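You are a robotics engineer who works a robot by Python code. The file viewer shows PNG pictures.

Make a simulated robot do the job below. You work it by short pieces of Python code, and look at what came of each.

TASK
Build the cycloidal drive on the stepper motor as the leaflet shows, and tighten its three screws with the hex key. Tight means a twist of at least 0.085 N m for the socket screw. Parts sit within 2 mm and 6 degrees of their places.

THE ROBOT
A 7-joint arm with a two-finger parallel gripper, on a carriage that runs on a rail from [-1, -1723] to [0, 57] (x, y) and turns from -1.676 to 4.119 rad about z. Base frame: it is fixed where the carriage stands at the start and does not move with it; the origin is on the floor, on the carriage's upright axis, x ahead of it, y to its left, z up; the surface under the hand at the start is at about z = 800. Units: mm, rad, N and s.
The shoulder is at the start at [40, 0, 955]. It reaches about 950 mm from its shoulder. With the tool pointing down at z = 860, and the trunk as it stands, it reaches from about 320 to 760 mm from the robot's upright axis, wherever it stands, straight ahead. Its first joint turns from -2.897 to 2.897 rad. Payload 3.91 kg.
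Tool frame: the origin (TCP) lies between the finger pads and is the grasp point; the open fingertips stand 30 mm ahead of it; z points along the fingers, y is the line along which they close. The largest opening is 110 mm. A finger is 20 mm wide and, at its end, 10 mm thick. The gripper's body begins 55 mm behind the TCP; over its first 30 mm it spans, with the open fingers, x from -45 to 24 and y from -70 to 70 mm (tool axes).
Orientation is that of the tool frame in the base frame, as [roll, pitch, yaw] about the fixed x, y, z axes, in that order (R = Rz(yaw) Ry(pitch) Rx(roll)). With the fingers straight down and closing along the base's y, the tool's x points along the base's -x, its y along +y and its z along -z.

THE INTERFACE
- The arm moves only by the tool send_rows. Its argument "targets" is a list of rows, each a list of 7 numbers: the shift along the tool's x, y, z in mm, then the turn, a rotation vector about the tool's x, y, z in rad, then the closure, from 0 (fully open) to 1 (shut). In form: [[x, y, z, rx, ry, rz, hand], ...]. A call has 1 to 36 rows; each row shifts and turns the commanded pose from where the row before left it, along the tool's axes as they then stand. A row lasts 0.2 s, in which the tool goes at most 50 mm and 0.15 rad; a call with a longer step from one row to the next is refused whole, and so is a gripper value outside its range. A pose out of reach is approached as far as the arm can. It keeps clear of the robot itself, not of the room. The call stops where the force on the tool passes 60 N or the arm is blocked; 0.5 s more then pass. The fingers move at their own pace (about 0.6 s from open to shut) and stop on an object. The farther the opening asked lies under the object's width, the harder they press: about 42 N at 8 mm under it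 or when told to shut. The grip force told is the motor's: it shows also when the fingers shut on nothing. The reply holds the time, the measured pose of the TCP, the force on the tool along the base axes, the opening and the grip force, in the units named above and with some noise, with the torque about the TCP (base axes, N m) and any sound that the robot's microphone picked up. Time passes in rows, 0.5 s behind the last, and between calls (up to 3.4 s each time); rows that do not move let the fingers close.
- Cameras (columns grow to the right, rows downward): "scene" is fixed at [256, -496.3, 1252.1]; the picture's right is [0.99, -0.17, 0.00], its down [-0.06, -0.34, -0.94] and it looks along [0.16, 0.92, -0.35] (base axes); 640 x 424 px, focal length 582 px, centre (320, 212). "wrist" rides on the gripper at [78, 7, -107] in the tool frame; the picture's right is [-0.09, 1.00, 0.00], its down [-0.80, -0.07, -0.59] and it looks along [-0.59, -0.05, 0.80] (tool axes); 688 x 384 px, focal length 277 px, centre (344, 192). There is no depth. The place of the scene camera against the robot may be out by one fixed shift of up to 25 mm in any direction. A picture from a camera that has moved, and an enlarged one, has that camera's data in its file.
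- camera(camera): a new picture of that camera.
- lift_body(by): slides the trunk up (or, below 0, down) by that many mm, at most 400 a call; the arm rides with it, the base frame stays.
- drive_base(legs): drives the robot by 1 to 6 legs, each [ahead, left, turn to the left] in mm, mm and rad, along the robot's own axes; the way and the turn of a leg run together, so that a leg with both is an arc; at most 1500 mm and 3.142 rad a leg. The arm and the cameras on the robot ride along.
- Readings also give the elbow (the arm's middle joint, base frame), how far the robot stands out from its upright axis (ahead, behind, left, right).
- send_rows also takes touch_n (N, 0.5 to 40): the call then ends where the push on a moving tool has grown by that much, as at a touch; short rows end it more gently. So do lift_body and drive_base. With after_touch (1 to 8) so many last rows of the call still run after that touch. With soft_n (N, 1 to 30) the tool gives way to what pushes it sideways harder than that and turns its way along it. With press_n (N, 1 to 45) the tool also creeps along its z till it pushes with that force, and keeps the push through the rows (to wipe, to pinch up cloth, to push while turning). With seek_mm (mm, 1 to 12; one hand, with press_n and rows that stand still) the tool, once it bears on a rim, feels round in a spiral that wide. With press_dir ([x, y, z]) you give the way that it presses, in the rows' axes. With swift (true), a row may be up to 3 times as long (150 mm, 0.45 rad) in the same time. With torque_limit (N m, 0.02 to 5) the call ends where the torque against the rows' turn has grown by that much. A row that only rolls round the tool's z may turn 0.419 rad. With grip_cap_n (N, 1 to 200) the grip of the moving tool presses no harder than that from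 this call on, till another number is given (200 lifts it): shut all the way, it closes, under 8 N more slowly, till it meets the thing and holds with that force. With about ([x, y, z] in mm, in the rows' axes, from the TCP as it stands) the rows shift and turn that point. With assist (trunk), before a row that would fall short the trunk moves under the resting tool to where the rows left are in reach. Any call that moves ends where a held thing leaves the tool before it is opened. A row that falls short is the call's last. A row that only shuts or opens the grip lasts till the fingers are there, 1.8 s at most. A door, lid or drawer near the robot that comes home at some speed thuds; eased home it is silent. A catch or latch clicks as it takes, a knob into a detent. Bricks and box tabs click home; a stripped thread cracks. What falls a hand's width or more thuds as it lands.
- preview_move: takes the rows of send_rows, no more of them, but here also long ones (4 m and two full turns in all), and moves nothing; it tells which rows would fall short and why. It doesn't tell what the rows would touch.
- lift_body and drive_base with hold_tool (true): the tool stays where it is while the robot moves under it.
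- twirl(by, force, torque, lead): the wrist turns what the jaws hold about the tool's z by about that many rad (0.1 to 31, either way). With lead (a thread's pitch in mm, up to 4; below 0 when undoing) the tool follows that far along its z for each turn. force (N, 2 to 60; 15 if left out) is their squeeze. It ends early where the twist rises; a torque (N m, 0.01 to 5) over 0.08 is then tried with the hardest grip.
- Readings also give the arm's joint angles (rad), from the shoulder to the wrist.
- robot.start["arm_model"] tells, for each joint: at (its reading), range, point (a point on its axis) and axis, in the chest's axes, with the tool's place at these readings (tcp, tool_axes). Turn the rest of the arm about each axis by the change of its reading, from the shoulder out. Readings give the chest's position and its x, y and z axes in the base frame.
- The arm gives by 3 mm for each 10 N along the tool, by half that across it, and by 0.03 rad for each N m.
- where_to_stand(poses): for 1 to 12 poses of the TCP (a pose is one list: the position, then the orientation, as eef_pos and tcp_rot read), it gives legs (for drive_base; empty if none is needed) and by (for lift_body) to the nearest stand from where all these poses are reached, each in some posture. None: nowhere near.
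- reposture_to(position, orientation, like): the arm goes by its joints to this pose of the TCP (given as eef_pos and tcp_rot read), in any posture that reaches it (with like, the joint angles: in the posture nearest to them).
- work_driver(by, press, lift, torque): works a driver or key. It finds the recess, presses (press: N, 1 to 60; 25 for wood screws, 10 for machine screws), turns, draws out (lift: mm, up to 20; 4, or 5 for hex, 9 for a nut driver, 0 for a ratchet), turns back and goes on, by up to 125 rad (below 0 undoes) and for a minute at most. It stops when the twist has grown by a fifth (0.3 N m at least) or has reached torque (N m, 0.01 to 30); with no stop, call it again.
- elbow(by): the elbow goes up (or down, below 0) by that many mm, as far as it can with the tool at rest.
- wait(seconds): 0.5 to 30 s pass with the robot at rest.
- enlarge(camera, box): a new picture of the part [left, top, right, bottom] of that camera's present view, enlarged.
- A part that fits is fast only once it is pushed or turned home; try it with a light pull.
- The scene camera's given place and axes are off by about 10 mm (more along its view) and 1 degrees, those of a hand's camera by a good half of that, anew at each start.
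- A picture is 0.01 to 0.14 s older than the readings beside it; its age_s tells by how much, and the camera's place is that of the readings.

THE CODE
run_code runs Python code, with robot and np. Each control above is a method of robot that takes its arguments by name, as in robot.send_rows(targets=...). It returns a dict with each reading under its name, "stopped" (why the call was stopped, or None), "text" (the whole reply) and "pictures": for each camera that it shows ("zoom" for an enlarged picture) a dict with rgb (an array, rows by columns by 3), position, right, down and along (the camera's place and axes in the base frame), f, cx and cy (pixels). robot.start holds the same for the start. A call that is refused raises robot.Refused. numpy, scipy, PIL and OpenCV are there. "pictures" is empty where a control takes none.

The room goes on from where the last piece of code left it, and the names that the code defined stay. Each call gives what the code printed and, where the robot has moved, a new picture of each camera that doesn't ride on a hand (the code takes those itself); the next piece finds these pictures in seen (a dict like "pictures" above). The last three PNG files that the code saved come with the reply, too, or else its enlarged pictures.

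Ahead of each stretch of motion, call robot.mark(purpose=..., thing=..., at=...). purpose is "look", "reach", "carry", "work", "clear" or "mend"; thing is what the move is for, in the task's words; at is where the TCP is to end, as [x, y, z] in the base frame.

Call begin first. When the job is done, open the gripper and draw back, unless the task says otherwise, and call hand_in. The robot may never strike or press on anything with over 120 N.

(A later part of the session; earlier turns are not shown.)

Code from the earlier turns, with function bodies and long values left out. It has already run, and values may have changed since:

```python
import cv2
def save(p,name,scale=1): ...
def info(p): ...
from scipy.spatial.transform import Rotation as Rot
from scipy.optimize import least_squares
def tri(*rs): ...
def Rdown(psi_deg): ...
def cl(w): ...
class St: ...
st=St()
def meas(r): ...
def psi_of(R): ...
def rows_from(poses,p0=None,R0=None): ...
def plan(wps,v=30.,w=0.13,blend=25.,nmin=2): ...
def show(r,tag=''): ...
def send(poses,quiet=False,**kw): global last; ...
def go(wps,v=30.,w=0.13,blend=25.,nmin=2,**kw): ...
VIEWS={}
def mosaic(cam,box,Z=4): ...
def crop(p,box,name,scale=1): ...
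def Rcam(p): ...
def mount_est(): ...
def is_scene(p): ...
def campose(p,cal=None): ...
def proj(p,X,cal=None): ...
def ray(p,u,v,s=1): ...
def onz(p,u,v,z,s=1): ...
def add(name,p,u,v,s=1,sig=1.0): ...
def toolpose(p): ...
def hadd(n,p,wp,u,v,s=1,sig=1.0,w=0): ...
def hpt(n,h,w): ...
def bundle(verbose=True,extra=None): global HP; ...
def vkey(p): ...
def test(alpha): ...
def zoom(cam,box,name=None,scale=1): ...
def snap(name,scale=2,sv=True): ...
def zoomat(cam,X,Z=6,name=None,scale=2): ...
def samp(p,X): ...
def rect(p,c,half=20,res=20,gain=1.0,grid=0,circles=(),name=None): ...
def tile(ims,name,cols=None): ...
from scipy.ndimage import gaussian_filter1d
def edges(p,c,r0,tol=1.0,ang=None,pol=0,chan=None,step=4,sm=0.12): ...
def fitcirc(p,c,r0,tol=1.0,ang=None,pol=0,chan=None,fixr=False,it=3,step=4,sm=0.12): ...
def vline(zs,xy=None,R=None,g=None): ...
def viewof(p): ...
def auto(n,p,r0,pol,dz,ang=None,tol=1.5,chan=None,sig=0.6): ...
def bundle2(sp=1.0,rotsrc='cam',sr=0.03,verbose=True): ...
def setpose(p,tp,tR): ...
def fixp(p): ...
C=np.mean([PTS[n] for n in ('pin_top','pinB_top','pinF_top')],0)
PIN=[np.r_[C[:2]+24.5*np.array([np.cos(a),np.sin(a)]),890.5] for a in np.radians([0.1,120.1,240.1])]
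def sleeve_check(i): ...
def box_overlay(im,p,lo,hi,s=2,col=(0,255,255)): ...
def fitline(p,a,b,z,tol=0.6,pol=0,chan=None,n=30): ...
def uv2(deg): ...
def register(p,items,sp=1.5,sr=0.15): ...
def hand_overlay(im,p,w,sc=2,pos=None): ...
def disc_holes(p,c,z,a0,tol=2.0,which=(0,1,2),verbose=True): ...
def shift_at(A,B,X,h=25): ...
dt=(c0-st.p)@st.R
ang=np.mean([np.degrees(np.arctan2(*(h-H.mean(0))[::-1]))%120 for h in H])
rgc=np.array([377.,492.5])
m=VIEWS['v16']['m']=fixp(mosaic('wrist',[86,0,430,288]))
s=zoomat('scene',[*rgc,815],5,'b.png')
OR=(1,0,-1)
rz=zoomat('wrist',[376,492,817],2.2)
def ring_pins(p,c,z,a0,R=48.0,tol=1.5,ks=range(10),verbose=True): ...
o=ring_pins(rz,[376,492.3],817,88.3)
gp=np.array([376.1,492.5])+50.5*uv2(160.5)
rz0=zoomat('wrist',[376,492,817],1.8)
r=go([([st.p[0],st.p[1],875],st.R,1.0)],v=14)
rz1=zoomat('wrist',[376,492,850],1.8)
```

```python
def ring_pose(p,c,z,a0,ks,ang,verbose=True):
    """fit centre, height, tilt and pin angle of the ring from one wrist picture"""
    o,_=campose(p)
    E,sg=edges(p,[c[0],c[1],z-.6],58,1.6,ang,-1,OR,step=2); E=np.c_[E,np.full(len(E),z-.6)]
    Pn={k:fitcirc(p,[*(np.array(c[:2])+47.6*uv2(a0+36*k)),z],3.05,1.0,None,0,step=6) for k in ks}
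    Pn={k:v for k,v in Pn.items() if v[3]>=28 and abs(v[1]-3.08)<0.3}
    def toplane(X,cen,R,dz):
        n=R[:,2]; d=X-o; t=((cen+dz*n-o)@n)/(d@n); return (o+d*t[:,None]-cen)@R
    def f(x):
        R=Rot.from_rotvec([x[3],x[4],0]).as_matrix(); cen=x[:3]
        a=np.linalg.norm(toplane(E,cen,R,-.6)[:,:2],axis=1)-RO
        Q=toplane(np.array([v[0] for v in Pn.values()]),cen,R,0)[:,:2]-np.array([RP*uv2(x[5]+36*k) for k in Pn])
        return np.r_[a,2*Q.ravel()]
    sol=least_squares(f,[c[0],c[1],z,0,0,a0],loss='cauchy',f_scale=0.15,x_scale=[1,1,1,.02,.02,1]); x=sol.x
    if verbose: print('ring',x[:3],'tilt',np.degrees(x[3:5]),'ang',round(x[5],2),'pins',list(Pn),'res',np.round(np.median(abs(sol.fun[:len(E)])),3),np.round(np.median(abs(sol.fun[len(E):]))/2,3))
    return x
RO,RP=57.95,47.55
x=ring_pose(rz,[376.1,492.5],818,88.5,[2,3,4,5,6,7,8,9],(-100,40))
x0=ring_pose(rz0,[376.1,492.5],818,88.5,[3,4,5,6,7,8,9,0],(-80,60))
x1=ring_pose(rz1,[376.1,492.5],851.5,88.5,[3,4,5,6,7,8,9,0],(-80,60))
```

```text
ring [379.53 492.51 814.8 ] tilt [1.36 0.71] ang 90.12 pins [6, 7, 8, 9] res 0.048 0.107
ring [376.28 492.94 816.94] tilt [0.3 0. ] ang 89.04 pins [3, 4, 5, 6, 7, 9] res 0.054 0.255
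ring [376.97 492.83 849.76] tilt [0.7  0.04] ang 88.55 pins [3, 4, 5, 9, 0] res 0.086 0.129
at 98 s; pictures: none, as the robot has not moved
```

```python
def ring_pose(p,x0,verbose=True,fix_tilt=False,hide=None):
    o,_=campose(p); x=np.array(x0,float); I=p['rgb'].astype(np.float32)@np.array([1,0,-1],np.float32)/(p['rgb'].astype(np.float32).sum(2)+30)*300
    H,W=I.shape
    for it,tol in enumerate((1.8,0.8,0.6)):
        R=Rot.from_rotvec([x[3],x[4],0]).as_matrix(); oc=(o-x[:3])@R; items=[]
        for a in np.arange(0,360,1.5):
            u=uv2(a); 
            fo=(oc[:2]-RO*u)@u/np.linalg.norm(oc[:2]-RO*u); fi=(oc[:2]-RI*u)@u/np.linalg.norm(oc[:2]-RI*u)
            dpin=abs((a-x[5]+18)%36-18)
            cand=[]
            if fo<-0.25: cand.append((RO,-.6,-1))
            if fo>0.25: cand.append((RO,-17.4,-1))
            if fi>0.25 and dpin>9: cand.append((RI,-.6,1))
            for (r0,dz,pol) in cand:
                rr=np.arange(r0-tol-.4,r0+tol+.4,0.04); X=x[:3]+np.c_[rr[:,None]*u,np.full(len(rr),dz)]@R.T; uv=proj(p,X)
                if uv.min()<2 or uv[:,0].max()>W-2 or uv[:,1].max()>H-2: continue
                v=cv2.remap(I,(uv[None,:,0]-.5).astype(np.float32),(uv[None,:,1]-.5).astype(np.float32),cv2.INTER_CUBIC)[0]
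                g=gaussian_filter1d(v,4,order=1)*pol; g[:10]=0; g[-10:]=0; k=g.argmax()
                if abs(v[0]-v[-1])>50 and 10<k<len(rr)-11: items.append((X[k],r0,dz))
        XX=np.array([i[0] for i in items]); r0=np.array([i[1] for i in items]); dz=np.array([i[2] for i in items])
        def f(y):
            R=Rot.from_rotvec([y[3],y[4],0]).as_matrix(); oc=(o-y[:3])@R; d=(XX-o)@R; Q=oc+d*((dz-oc[2])/d[:,2])[:,None]
            return np.r_[np.linalg.norm(Q[:,:2],axis=1)-r0,(y[3:5]-np.array(x0[3:5]))*(1e3 if fix_tilt else 10)]
        sol=least_squares(f,x[:5],loss='cauchy',f_scale=0.12,x_scale=[1,1,1,.02,.02]); x[:5]=sol.x
    R=Rot.from_rotvec([x[3],x[4],0]).as_matrix(); A=[]
    for k in range(10):
        P=x[:3]+R@np.r_[RP*uv2(x[5]+36*k),0]; f_=fitcirc(p,P,3.05,0.8,None,0,step=6,fixr=True)
        if f_[3]>=30: d=(f_[0]-x[:3])@R; A.append((k,round((np.degrees(np.arctan2(d[1],d[0]))-x[5]+18)%36-18,2),round(np.linalg.norm(d[:2]),2)))
    if A: x[5]+=np.median([a[1] for a in A])
    e=sol.fun[:-2]
    if verbose: print('ring',x[:3],'tilt',np.degrees(x[3:5]),'ang',round(x[5],2),'n',len(items),'res',[round(float(np.median(e[(r0==a)&(dz==b)])),2) for a,b in ((RO,-.6),(RO,-17.4),(RI,-.6)) if ((r0==a)&(dz==b)).any()],round(float(np.median(abs(e))),3),[(k,float(a),float(b)) for k,a,b in A])
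    return x
RO,RI,RP=58.0,50.0,47.55
x=ring_pose(rz,[376.1,492.5,818,0,0,88.5])
x0=ring_pose(rz0,[376.1,492.5,818,0,0,88.5])
x1=ring_pose(rz1,[376.1,492.5,851.5,0,0,88.5])
g=lambda P:cv2.cvtColor(P['rgb'],cv2.COLOR_RGB2GRAY).astype(np.float32)
for k in (4,5,6,7,8,9):
    u,v=np.round(proj(rz0,[*(x0[:2]+RP*uv2(88.5+36*k)),818])).astype(int); h=14
    print(k,np.round(cv2.phaseCorrelate(g(rz0)[v-h:v+h,u-h:u+h].copy(),g(rz1)[v-h:v+h,u-h:u+h].copy(),cv2.createHanningWindow((2*h,2*h),cv2.CV_32F))[0],2))
print(rz0['cx'],rz1['cx'],rz0['cy'],rz1['cy'])
```

```text
ring [376.87 492.7  817.04] tilt [-0.15  0.18] ang 88.99 n 173 res [-0.0, 0.0, -0.01] 0.042 [(1, 0.47, 47.75), (2, 0.42, 48.09), (3, 0.49, 48.03), (4, 0.64, 48.09), (5, 0.57, 48.13), (6, 0.48, 48.07), (7, 0.66, 47.85), (8, 0.67, 47.99), (9, -0.66, 47.71)]
ring [376.66 493.17 816.53] tilt [0.06 0.19] ang 88.92 n 178 res [-0.0, 0.0, -0.04] 0.047 [(0, -0.07, 47.17), (1, 0.42, 47.8), (3, 0.27, 48.06), (4, 0.55, 48.09), (5, 0.53, 48.08), (6, 0.42, 48.04), (7, 0.56, 47.87), (8, 0.63, 48.01), (9, -0.57, 47.78)]
ring [376.55 493.16 850.05] tilt [-0.01  0.2 ] ang 88.97 n 181 res [-0.0, 0.34, -0.04] 0.081 [(1, 0.27, 47.7), (2, 0.44, 47.61), (3, 0.28, 47.99), (4, 0.64, 48.06), (5, 0.59, 48.13), (6, 0.54, 47.82), (8, 0.48, 47.92), (9, 0.46, 47.98)]
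4 [-0.18  0.72]
5 [-0.26  0.19]
6 [-0.35  0.6 ]
7 [-0.41  0.32]
8 [0.23 0.86]
9 [0.19 0.49]
520.6 520.3 234.3 234.9
at 98 s; pictures: none, as the robot has not moved
```

```python
RO,RI,RP=57.8,49.85,47.85
x1=ring_pose(rz1,[376.4,493,850.5,0,0,88.9],verbose=True)
rt=(x1[:3]-st.p)@st.R; print(rt)
Rp=Rdown(70.5+90.1-88.95); tg=np.array([C[0],C[1],0])-Rp@(rt*[1,1,0])
r=go([([332,498,925],Rdown(70.6),1.0),([345,455,956],Rdown(70.9),1.0),([tg[0],tg[1],955],Rp,1.0),([tg[0],tg[1],932],Rp,1.0)],v=26,blend=14)
q=zoomat('wrist',[440,297,900],1.8,'c.png'); s=zoomat('scene',[440,297,895],5,'b.png')
xr=ring_pose(q,[C[0],C[1],st.p[2]-rt[2],0,0,90.1])
z=zoomat('wrist',[440,299,886],3.5)
c0,H=disc_holes(z,[C[0],C[1]+3],885.8,0.1,tol=1.5)
it=[]
for i in range(3):
    z=zoomat('wrist',PIN[i],6); c_=fitcirc(z,PIN[i]-[0,0,.7],3.2,1.5,None,1); print(i,c_[0]-PIN[i],c_[1:]); it.append((PIN[i]-[0,0,.7],c_[0]))
```

```text
ring [376.23 492.99 850.58] tilt [-0.03  0.25] ang 89.02 n 184 res [-0.01, 0.32, -0.05] 0.083 [(0, 0.26, 47.69), (1, 1.1, 47.69), (2, -0.23, 47.36), (3, -0.13, 47.86), (4, 0.23, 47.95), (5, 0.15, 48.0), (6, 0.12, 47.66), (8, 0.05, 47.75), (9, 0.03, 47.8)]
[ -0.51 -50.46  24.42]
 t 101.2 pos [391.  312.3 931.7] cmd [392.11 312.54 932.  ] psi 71.77 rerr(deg) [-0.03 -0.27  0.12] F [0.3, -0.7, -1.6] M [0.04, 0.09, 0.04] w 13.8 gf 41.9 stop None
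ring [440.5  297.15 907.29] tilt [0.11 0.26] ang 90.16 n 139 res [0.0, -0.19, -0.13] 0.056 [(1, 0.23, 47.87), (2, 0.72, 47.48), (3, -0.17, 47.98), (4, -0.02, 47.92), (5, 0.06, 47.91), (6, 0.06, 47.96)]
centre (array([440.4 , 300.08, 885.8 ]), 10.36, 0.032, 68)
 hole (array([464.91, 300.14, 885.8 ]), 10.91, 0.022, 85) 0.15 24.51
 hole (array([428.16, 321.25, 885.8 ]), 10.95, 0.036, 65) 0.04 24.45
 hole (array([428.24, 278.87, 885.8 ]), 10.9, 0.016, 90) 0.16 24.46
0 [ 0.18 -0.06 -0.7 ] (3.17, 0.018, 77)
1 [ 0.89  0.34 -0.7 ] (3.57, 0.018, 80)
2 [ 0.58  0.27 -0.7 ] (3.66, 0.006, 90)
at 101 s; pictures: scene, c.png, b.png
```

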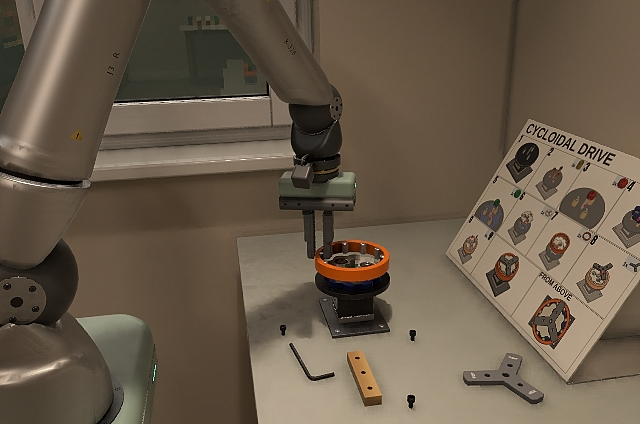

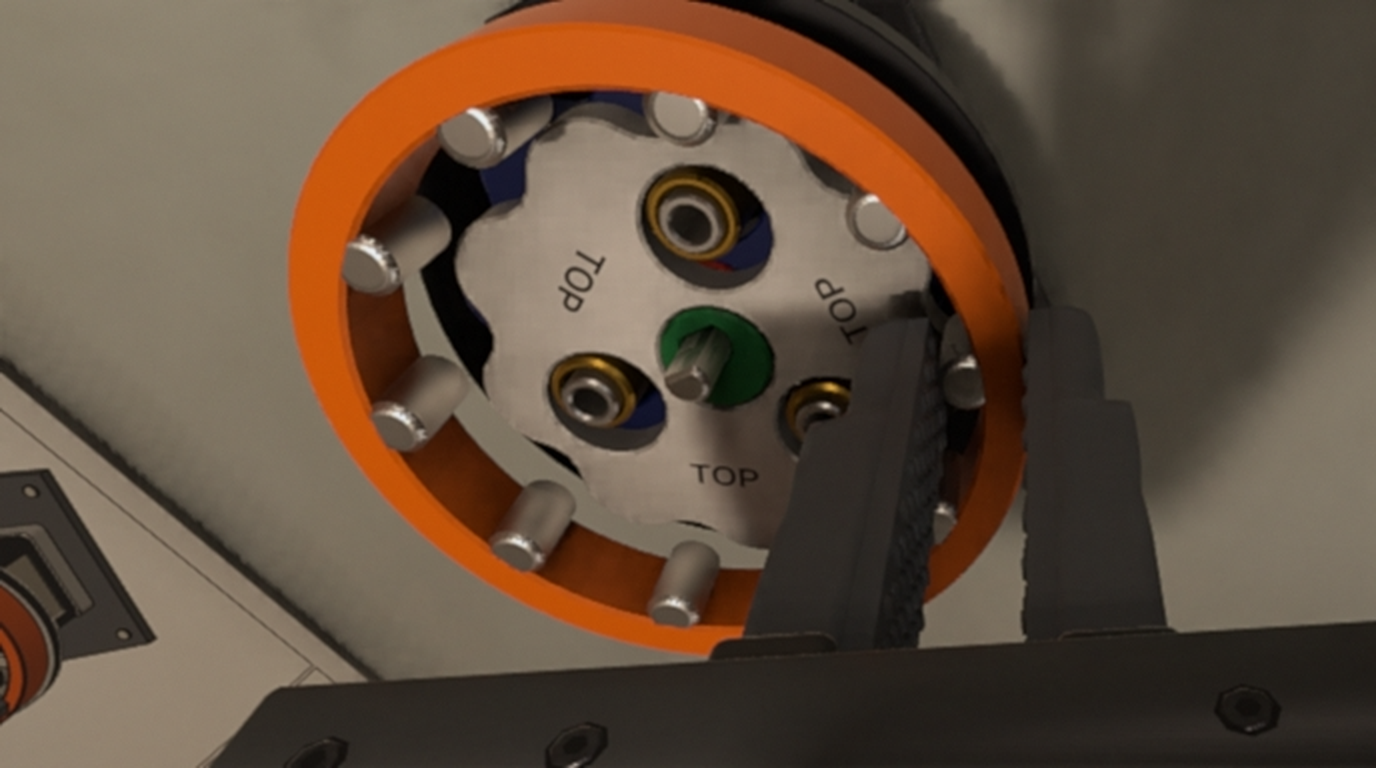

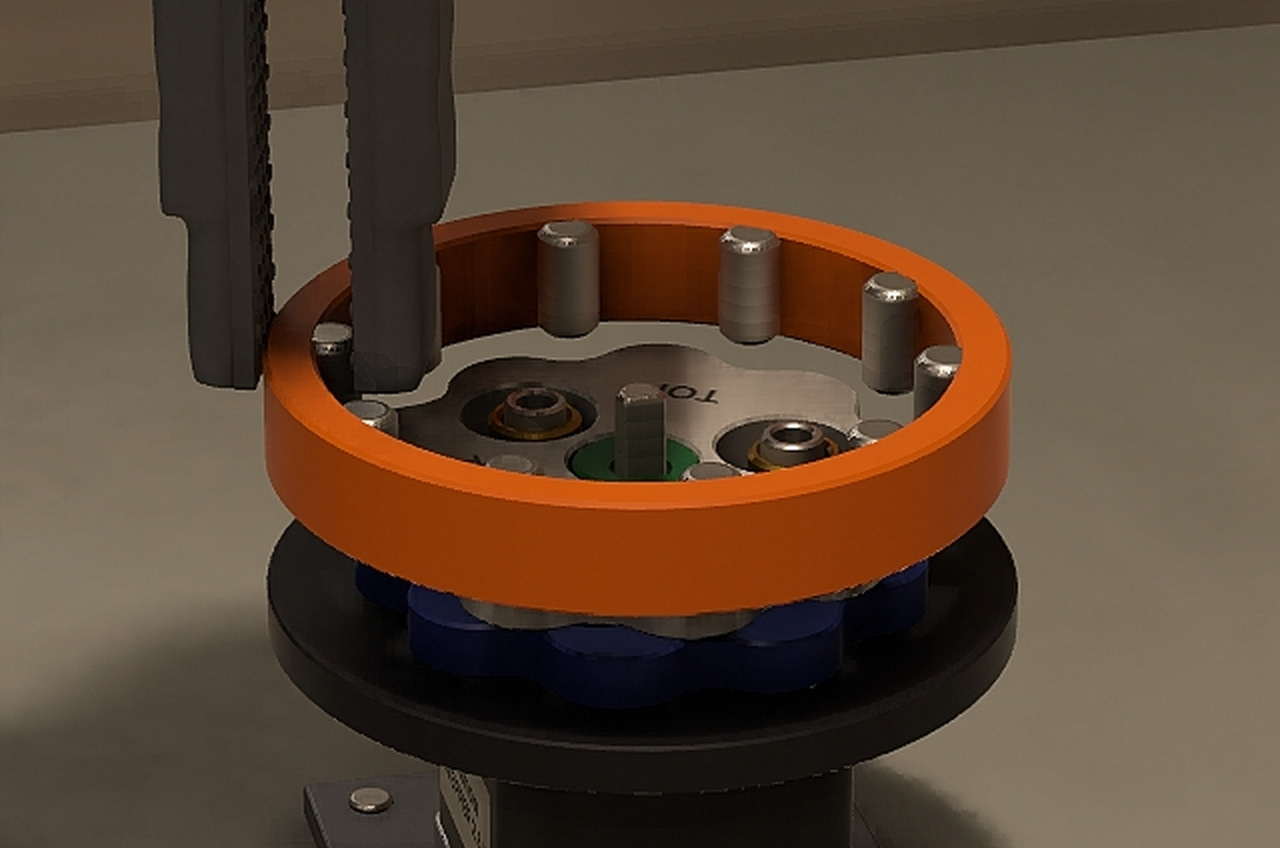

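```python
print(proj(s,[*C[:2],869.5])*2,proj(s,[*C[:2],907])*2)
r=send(vline([930,928.5,927,925,923,921.3,919.8,918.3,917.2,916.8]),touch_n=5); print(r['text'])
q=zoomat('wrist',[440,297,890],1.8,'c.png'); s=zoomat('scene',[440,297,885],5,'b.png')
xr=ring_pose(q,[C[0],C[1],st.p[2]-rt[2],0,0,90.1])
```

```text
[641.42 570.48] [640.7  353.24]
 t 103.4 pos [392.2 311.1 917.7] cmd [392.11 312.54 916.8 ] psi 71.65 rerr(deg) [-0.16 -0.29  0.  ] F [-1.4, -0.3, 0.2] M [0.01, 0.06, 0.02] w 13.8 gf 42.1 stop None
time: 103.4
eef_pos: [392.2, 311.1, 917.7]
tcp_rot: [-3.136, -0.001, -1.891]
ft_force: [-1.4, -0.3, 0.2]
moment: [0.01, 0.06, 0.02]
width: 13.8
grasp_force: 42.1
joint angles: [-0.316, 0.377, 0.363, 2.066, -0.202, 0.73, -0.443]
elbow: [197.2, 124.2, 1365.8]
joints allow a turn about the tool's z of: [4.538, -3.316]
trunk travel left (down, up): [-471.0, 119.0]
robot x, y, heading: [2.1, 57.4, 0.002]
stands out: [453.0, 209.0, 314.0, 1991.0]
chest position: [0.2, 58.5, 1025.2]
chest axes: [[1.0, 0.0, 0.0], [0.0, 1.0, 0.0], [0.0, 0.0, 1.0]]
stops so far: 1, the hardest at 67 N
ring [440.96 297.34 892.09] tilt [0.04 0.63] ang 90.02 n 148 res [0.0, -0.06] 0.075 [(1, 0.67, 47.77), (3, -0.03, 48.59), (4, -0.38, 48.42), (5, -0.5, 48.11), (6, 0.71, 47.37), (7, -0.13, 47.85)]
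at 103 s; pictures: scene, c.png, b.png
```

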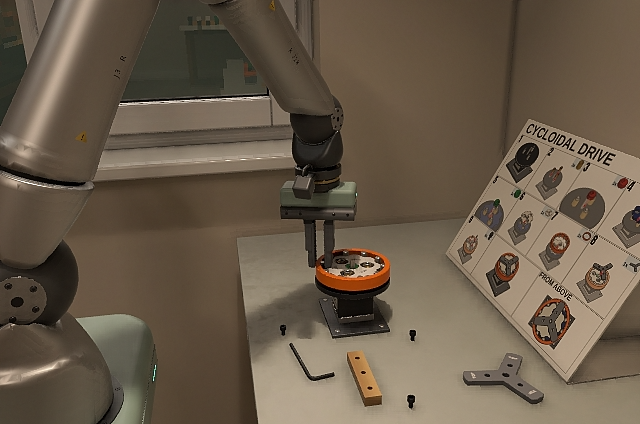

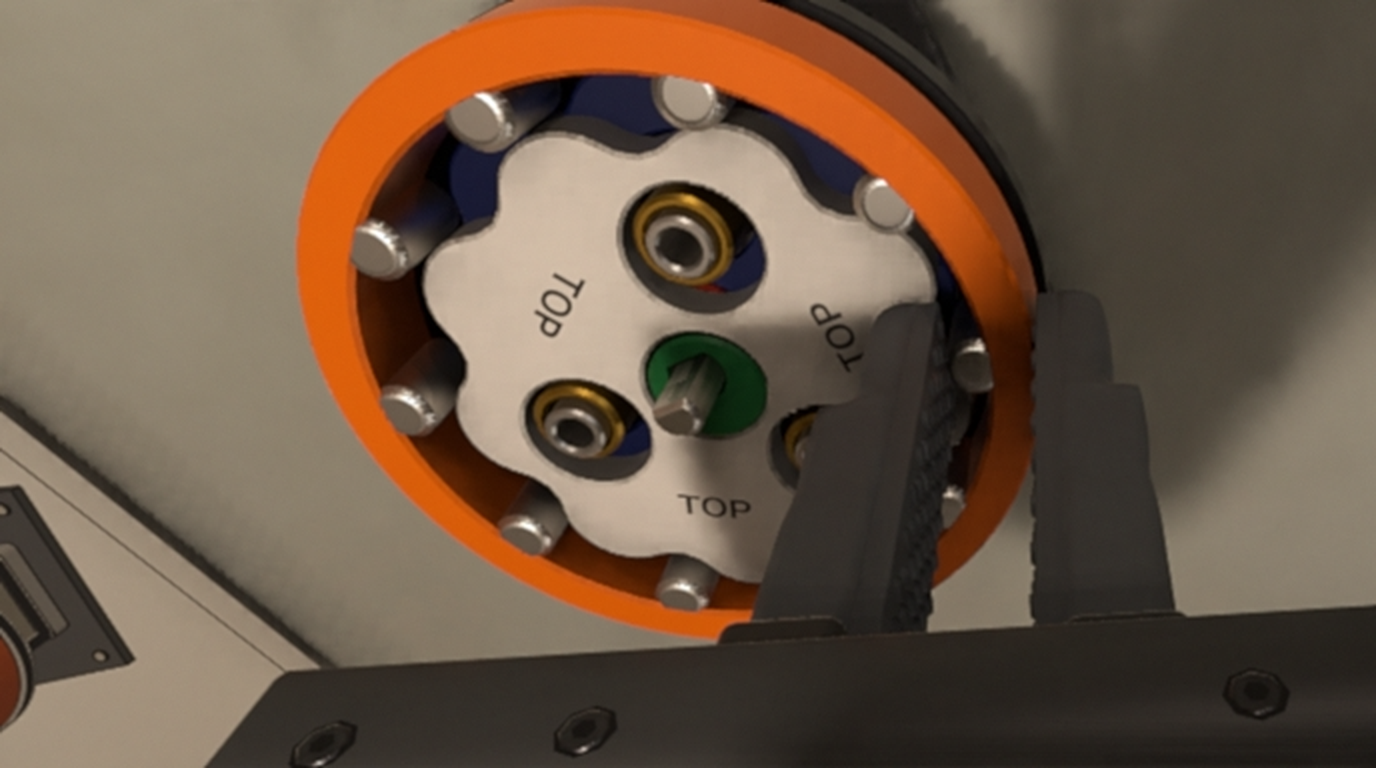

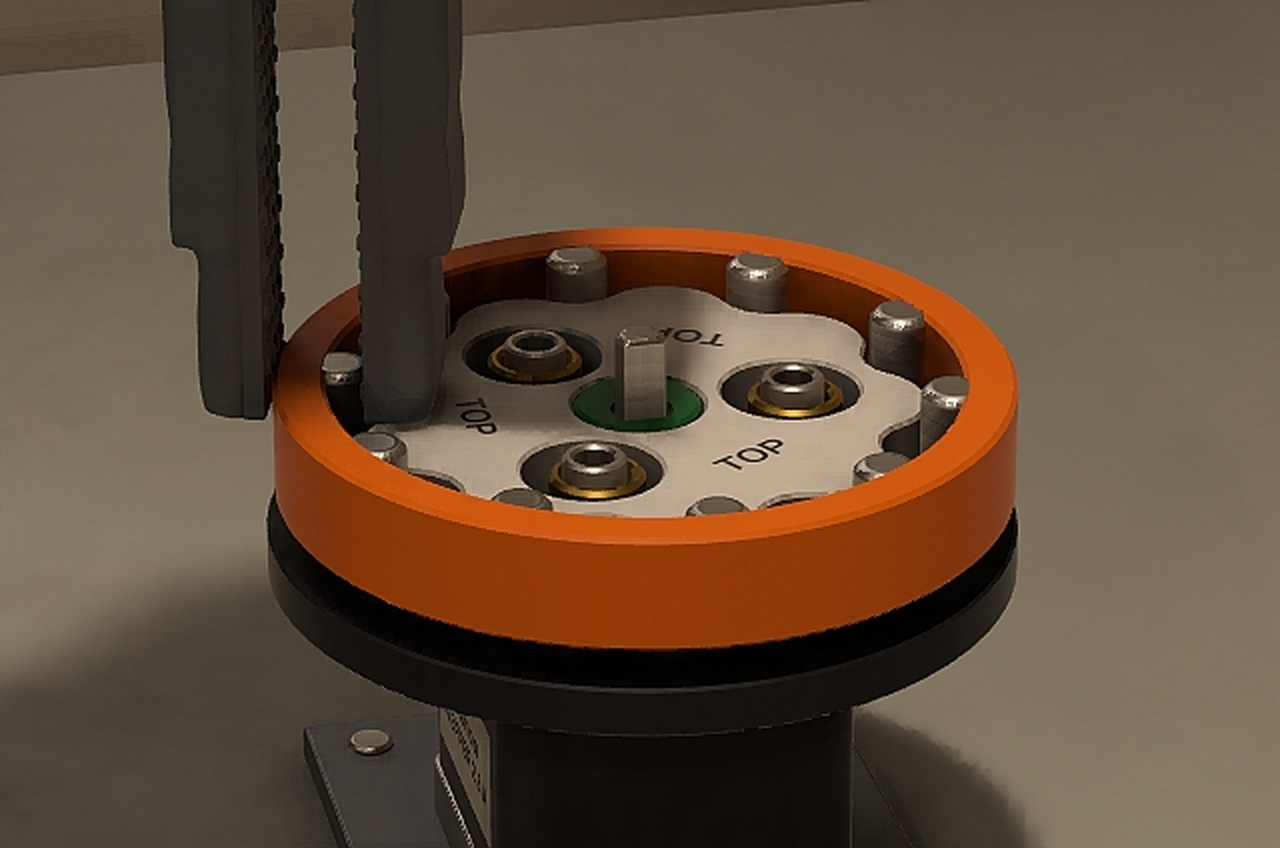

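```python
robot.mark(purpose='clear',thing='orange ring',at=[st.p[0],st.p[1],945])
r=send([(st.p+[-0.4,0.1,0],st.R,1.0),(st.p+[-0.4,0.1,0],st.R,cl(20))],grip_cap_n=200); print(r['text'])
q=zoomat('wrist',[440,297,890],1.8,'c.png'); s=zoomat('scene',[440,297,885],5,'b.png')
xr=ring_pose(q,[C[0]+.5,C[1],888,0,0,90.1])
```

```text
t 104.1 pos [392.2 311.1 917.7] cmd [391.71 312.64 916.8 ] psi 71.65 rerr(deg) [-0.14 -0.23  0.  ] F [0.0, -0.4, -0.2] M [0.0, 0.03, 0.02] w 20.0 gf 0.0 stop None
time: 104.1
eef_pos: [392.2, 311.1, 917.7]
tcp_rot: [-3.137, -0.001, -1.891]
ft_force: [0.0, -0.4, -0.2]
moment: [0.0, 0.03, 0.02]
width: 20.0
grasp_force: 0.0
joint angles: [-0.316, 0.377, 0.363, 2.066, -0.202, 0.73, -0.443]
elbow: [197.2, 124.2, 1365.8]
joints allow a turn about the tool's z of: [4.538, -3.316]
trunk travel left (down, up): [-471.0, 119.0]
robot x, y, heading: [2.1, 57.4, 0.002]
stands out: [453.0, 209.0, 314.0, 1991.0]
chest position: [0.2, 58.4, 1025.3]
chest axes: [[1.0, 0.0, 0.0], [0.0, 1.0, 0.0], [0.0, 0.0, 1.0]]
stops so far: 1, the hardest at 67 N
ring [440.52 297.78 886.25] tilt [-0.05  0.52] ang 89.72 n 151 res [0.02, -0.07] 0.089 [(0, -0.75, 47.69), (1, -0.67, 47.85), (2, -0.62, 47.79), (3, 0.25, 48.64), (4, -0.26, 48.52), (5, -0.49, 48.19), (6, -0.38, 47.89), (7, -0.04, 47.8), (9, 0.71, 48.02)]
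at 104 s; pictures: scene, c.png, b.png
```

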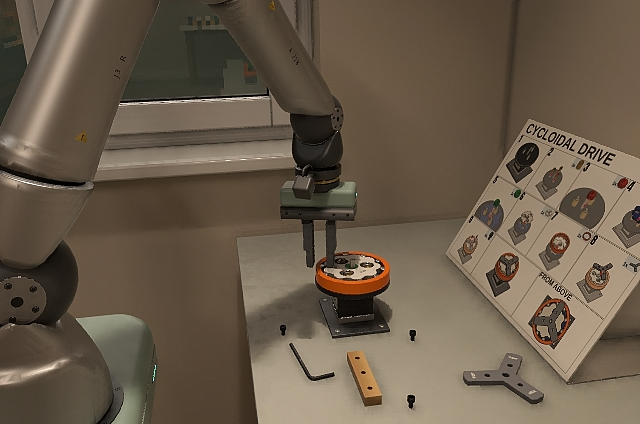

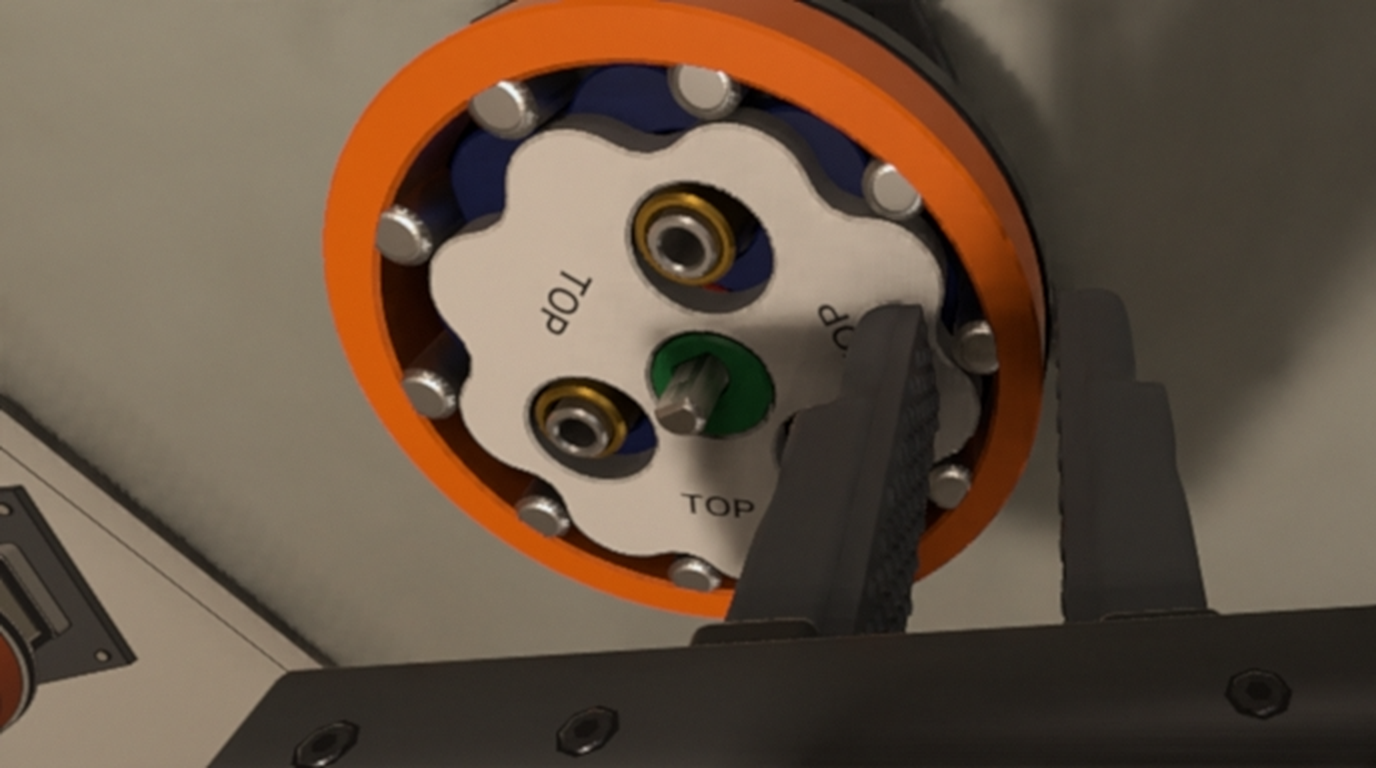

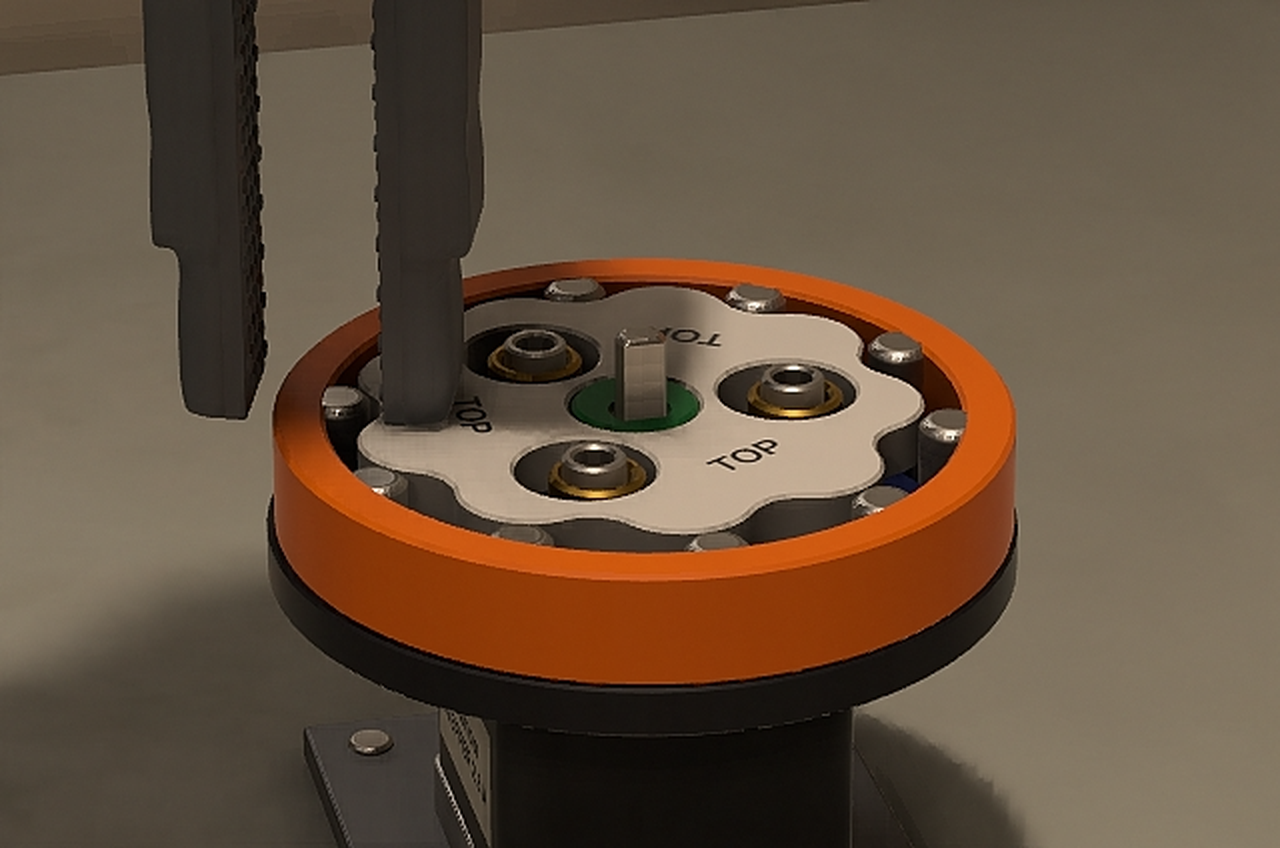

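```python
sc_=np.array([600.8,90.6]); gp=sc_+20*uv2(50.2)
robot.mark(purpose='reach',thing='three-armed cover',at=[gp[0],gp[1],831.7])
r=go([([st.p[0],st.p[1],955],Rdown(71),cl(22)),([500,215,950],Rdown(60),cl(36)),([gp[0]-4,gp[1]+4,890],Rdown(50.2),cl(36)),([gp[0],gp[1],860],Rdown(50.2),cl(36))],v=36,blend=18)
p=snap('v17'); a=zoomat('wrist',[*sc_,807],2.4); s=zoomat('scene',[440,297,885],5,'b.png')
def spider(p,c,z,a0,tol=1.5,ks=(0,1,2)):
    c0=fitcirc(p,[*c,z],4.6,tol,None,0); print('centre',c0); H={}
    for k in ks:
        h=fitcirc(p,[*(c0[0][:2]+24.5*uv2(a0+120*k)),z],3.4,1.0,None,0); H[k]=h[0][:2]
        print(' hole',k,h,round((np.degrees(np.arctan2(*(h[0]-c0[0])[1::-1]))-a0+60)%120-60+a0,2),round(np.linalg.norm(h[0]-c0[0]),2))
    return c0[0],H
a6=zoomat('wrist',[*sc_,807],4); c0,H=spider(a6,sc_,806.4,50.2)
rect(a,[*sc_,807],60,8,1.5,grid=10,name='a.png',circles=[(*c0[:2],4.6)]+[(*h,3.4) for h in H.values()]);
```

```text
t 106.9 pos [614.6 104.3 861.1] cmd [613.6  105.97 860.  ] psi 50.11 rerr(deg) [ 0.15 -0.08 -0.09] F [-0.7, 0.0, -0.1] M [-0.02, -0.07, -0.04] w 36.0 gf 0.0 stop None
centre (array([599.57,  91.98, 806.4 ]), 4.44, 0.012, 89)
 hole 0 (array([615.2 , 110.72, 806.4 ]), 3.45, 0.02, 81) 50.16 24.41
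 hole 1 (array([575.47,  96.16, 806.4 ]), 3.44, 0.011, 87) 50.15 24.45
 hole 2 (array([608.01,  69.02, 806.4 ]), 3.45, 0.01, 85) 50.2 24.46
at 107 s; pictures: scene, w.png, b.png, a.png
```

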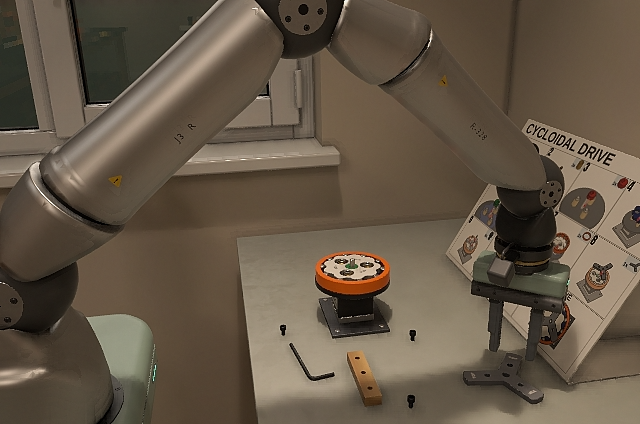

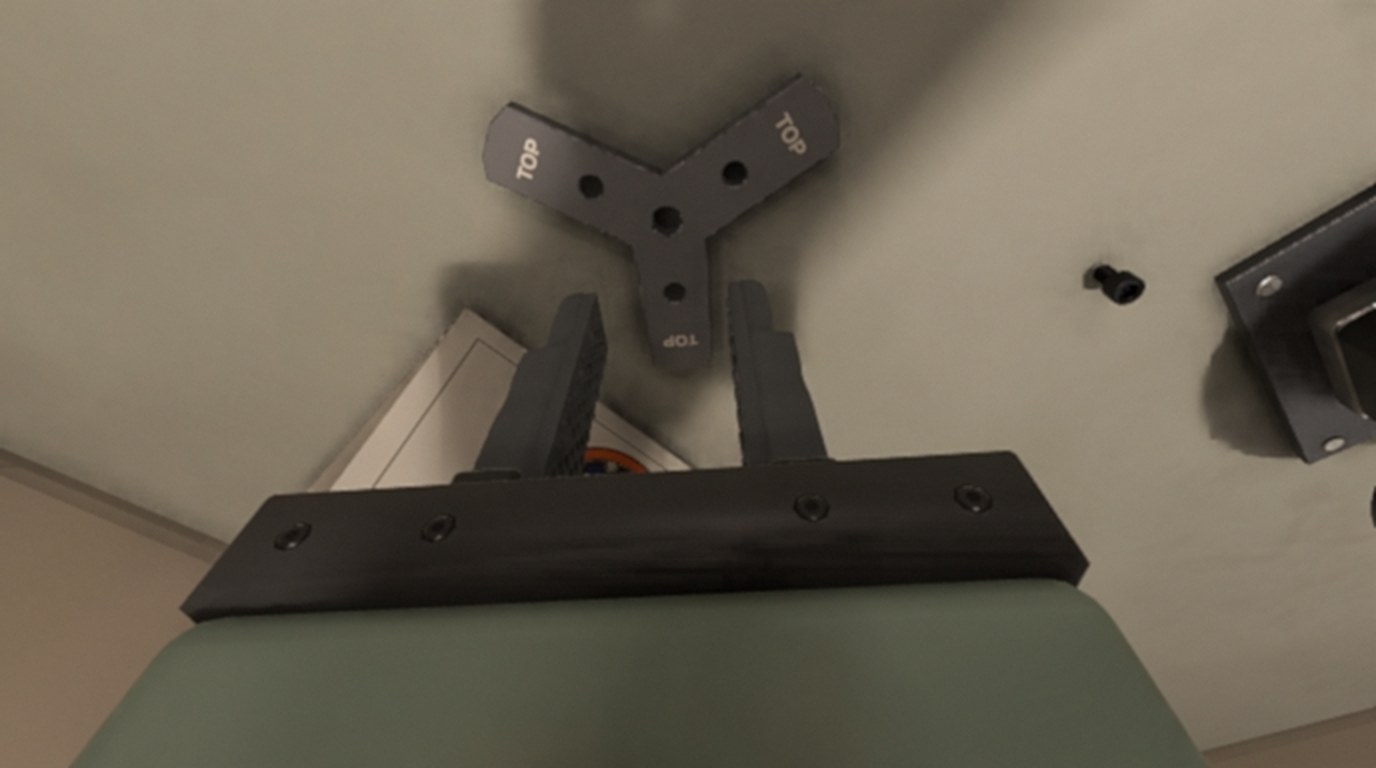

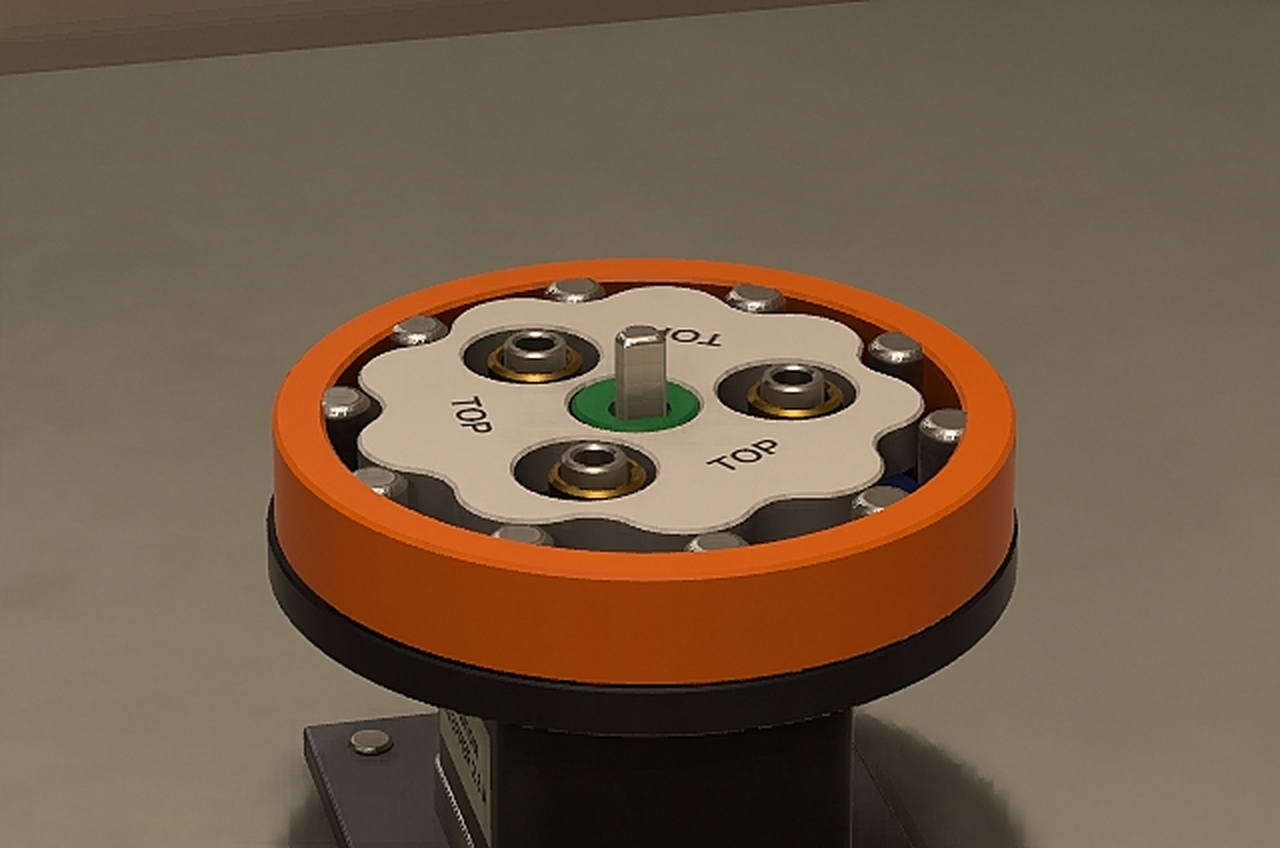

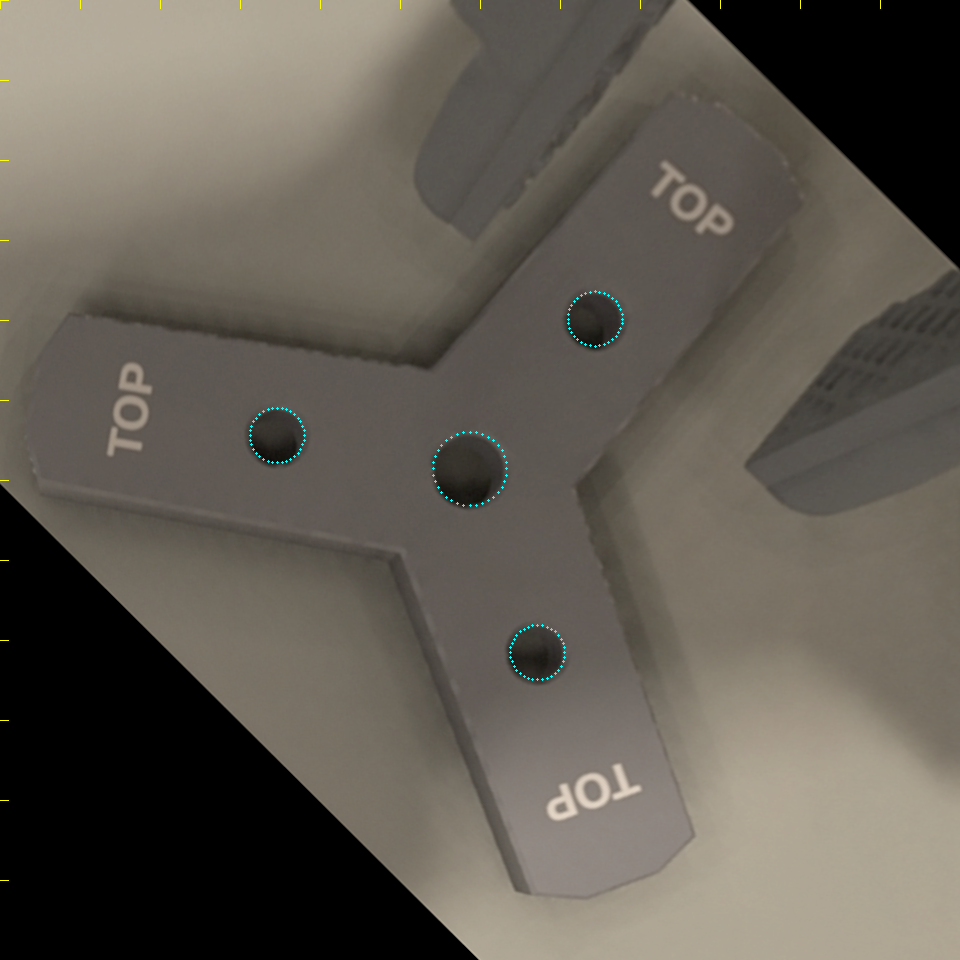

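```python
gp=c0[:2]+20*uv2(50.2)
r=go([([gp[0],gp[1],831.3],Rdown(50.2),cl(30))],v=14,touch_n=6)
assert not r['stopped']
a6=zoomat('wrist',[*c0[:2],807],3.5); c1,H=spider(a6,c0[:2],806.4,50.2,ks=(1,2)); print((c1-st.p)@st.R)
assert np.linalg.norm(c1[:2]-c0[:2])<2
r=send([(st.p,st.R,1.0)],grip_cap_n=30)
assert 17<r['width']<22
a6=zoomat('wrist',[*c0[:2],807],3.5); c0,H=spider(a6,c1[:2],806.4,50.2,ks=(1,2))
k_=24.5*np.sqrt(3)/np.linalg.norm(H[1]-H[2]); o_,_=campose(a6); c0=o_+(c0-o_)*k_; dt=(c0-st.p)@st.R; print('scale',k_,'in tool',dt)
ang=np.degrees(np.arctan2(*(H[1]-H[2])[::-1]))-90; print(ang)
Rp=Rdown(50.2+0.1-ang); tg=np.array([C[0],C[1],0])-Rp@(dt*[1,1,0])
robot.mark(purpose='carry',thing='three-armed cover',at=[tg[0],tg[1],921])
r=go([([610,110,890],Rdown(48),1.0),([560,175,950],Rdown(30),1.0),([tg[0],tg[1],948],Rp,1.0),([tg[0],tg[1],938],Rp,1.0)],v=32,w=0.13,blend=18)
q=zoomat('wrist',[440,297,905],2.4,'c.png'); s=zoomat('scene',[440,297,900],5,'b.png')
a6=zoomat('wrist',[435,297,905],3.5); c0,H=spider(a6,C[:2],st.p[2]-dt[2],0.1,ks=(1,2))
rect(q,[*C[:2],886.3],62,8,1.3,grid=10,name='a.png',circles=[(*C[:2],58)]+[(*(C[:2]+47.85*uv2(90+36*k)),3) for k in range(10)]);
```

```text
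t 108.7 pos [613.1 106.9 832.1] cmd [612.37 107.34 831.3 ] psi 50.11 rerr(deg) [ 0.15 -0.08 -0.09] F [-1.6, -0.4, -0.3] M [-0.02, 0.01, -0.01] w 29.9 gf 0.0 stop None
centre (array([599.58,  91.74, 806.4 ]), 4.64, 0.053, 56)
 hole 1 (array([575.71,  96.06, 806.4 ]), 3.44, 0.012, 87) 49.74 24.26
 hole 2 (array([608.43,  68.66, 806.4 ]), 3.72, 0.062, 55) 50.97 24.72
[20.17 -0.16 24.9 ]
 t 109.7 pos [613.1 106.9 832. ] cmd [612.37 107.34 831.3 ] psi 50.11 rerr(deg) [ 0.15 -0.08 -0.09] F [-0.1, 0.2, 1.0] M [-0.02, -0.01, -0.02] w 22.0 gf 24.8 stop None
Traceback (most recent call last):
  File "code65", line 8, in <module>
    assert 17<r['width']<22
           ^^^^^^^^^^^^^^^^
AssertionError
at 110 s; pictures: scene, 477_zoom.png
```

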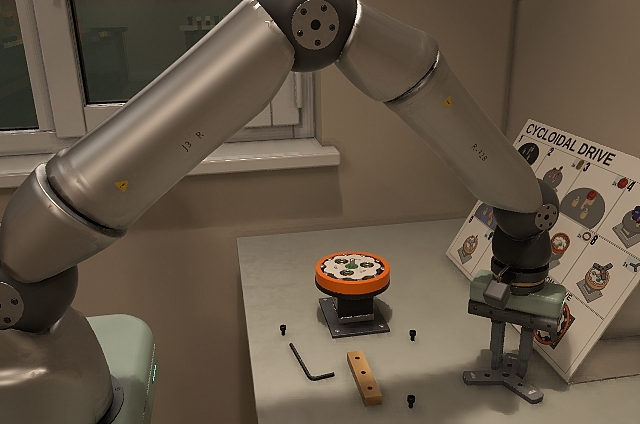

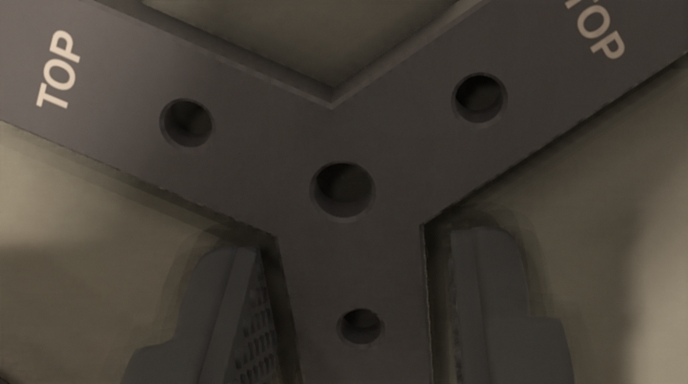

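```python
def spider(p,c,z,a0,tol=1.2,ks=(0,1,2)):
    def two(c_,r0,tol):
        f=fitcirc(p,c_,r0,tol,None,1,fixr=True); return fitcirc(p,f[0],r0,0.3,None,1)
    c0=two([*c,z],4.45,tol); print('centre',c0); H={}
    for k in ks:
        h=two([*(c0[0][:2]+24.5*uv2(a0+120*k)),z],3.45,0.8); H[k]=h[0][:2]
        print(' hole',k,h,round((np.degrees(np.arctan2(*(h[0]-c0[0])[1::-1]))-a0+60)%120-60+a0,2),round(np.linalg.norm(h[0]-c0[0]),2))
    return c0[0],H
a6=zoomat('wrist',[*c1[:2],807],3.5); c0,H=spider(a6,c1[:2],806.4,50.2,ks=(0,1,2))
k_=24.5*np.sqrt(3)/np.linalg.norm(H[1]-H[2]); o_,_=campose(a6); c0=o_+(c0-o_)*k_; dt=(c0-st.p)@st.R; print('scale',k_,'in tool',dt)
ang=np.degrees(np.arctan2(*(H[1]-H[2])[::-1]))-90; print(ang)
assert abs(ang-50.2)<1 and abs(k_-1)<0.012
Rp=Rdown(50.2+0.1-ang); tg=np.array([C[0],C[1],0])-Rp@(dt*[1,1,0])
robot.mark(purpose='carry',thing='three-armed cover',at=[tg[0],tg[1],921])
r=go([([610,110,890],Rdown(48),1.0),([560,175,950],Rdown(30),1.0),([tg[0],tg[1],948],Rp,1.0),([tg[0],tg[1],938],Rp,1.0)],v=32,w=0.13,blend=18)
q=zoomat('wrist',[440,297,905],2.4,'c.png'); s=zoomat('scene',[440,297,900],5,'b.png')
a6=zoomat('wrist',[435,297,905],3.5); c0,H=spider(a6,C[:2],st.p[2]-dt[2],0.1,ks=(1,2))
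rect(q,[*C[:2],887.5],62,8,1.3,grid=10,name='a.png',circles=[(*C[:2],58)]+[(*(C[:2]+47.85*uv2(90+36*k)),3) for k in range(10)]);
```

```text
centre (array([599.57,  92.11, 806.4 ]), 4.43, 0.012, 73)
 hole 0 (array([615.11, 110.9 , 806.4 ]), 3.45, 0.03, 77) 50.39 24.38
 hole 1 (array([575.5 ,  96.25, 806.4 ]), 3.44, 0.009, 88) 50.26 24.42
 hole 2 (array([608.05,  69.21, 806.4 ]), 3.44, 0.01, 70) 50.33 24.43
scale 1.002850446020355 in tool [19.72  0.05 25.29]
50.285871792072044
 t 112.6 pos [461.1 296.6 939.2] cmd [459.89 297.1  938.  ] psi 0.09 rerr(deg) [-0.15 -0.    0.08] F [0.7, -0.3, 0.2] M [-0.03, -0.01, 0.01] w 22.0 gf 25.2 stop None
centre (array([440.15, 297.09, 912.71]), 4.46, 0.023, 59)
 hole 1 (array([427.92, 318.32, 912.71]), 3.42, 0.014, 65) -0.04 24.5
 hole 2 (array([427.95, 275.87, 912.71]), 3.46, 0.011, 74) 0.1 24.49
at 113 s; pictures: scene, c.png, b.png, a.png
```

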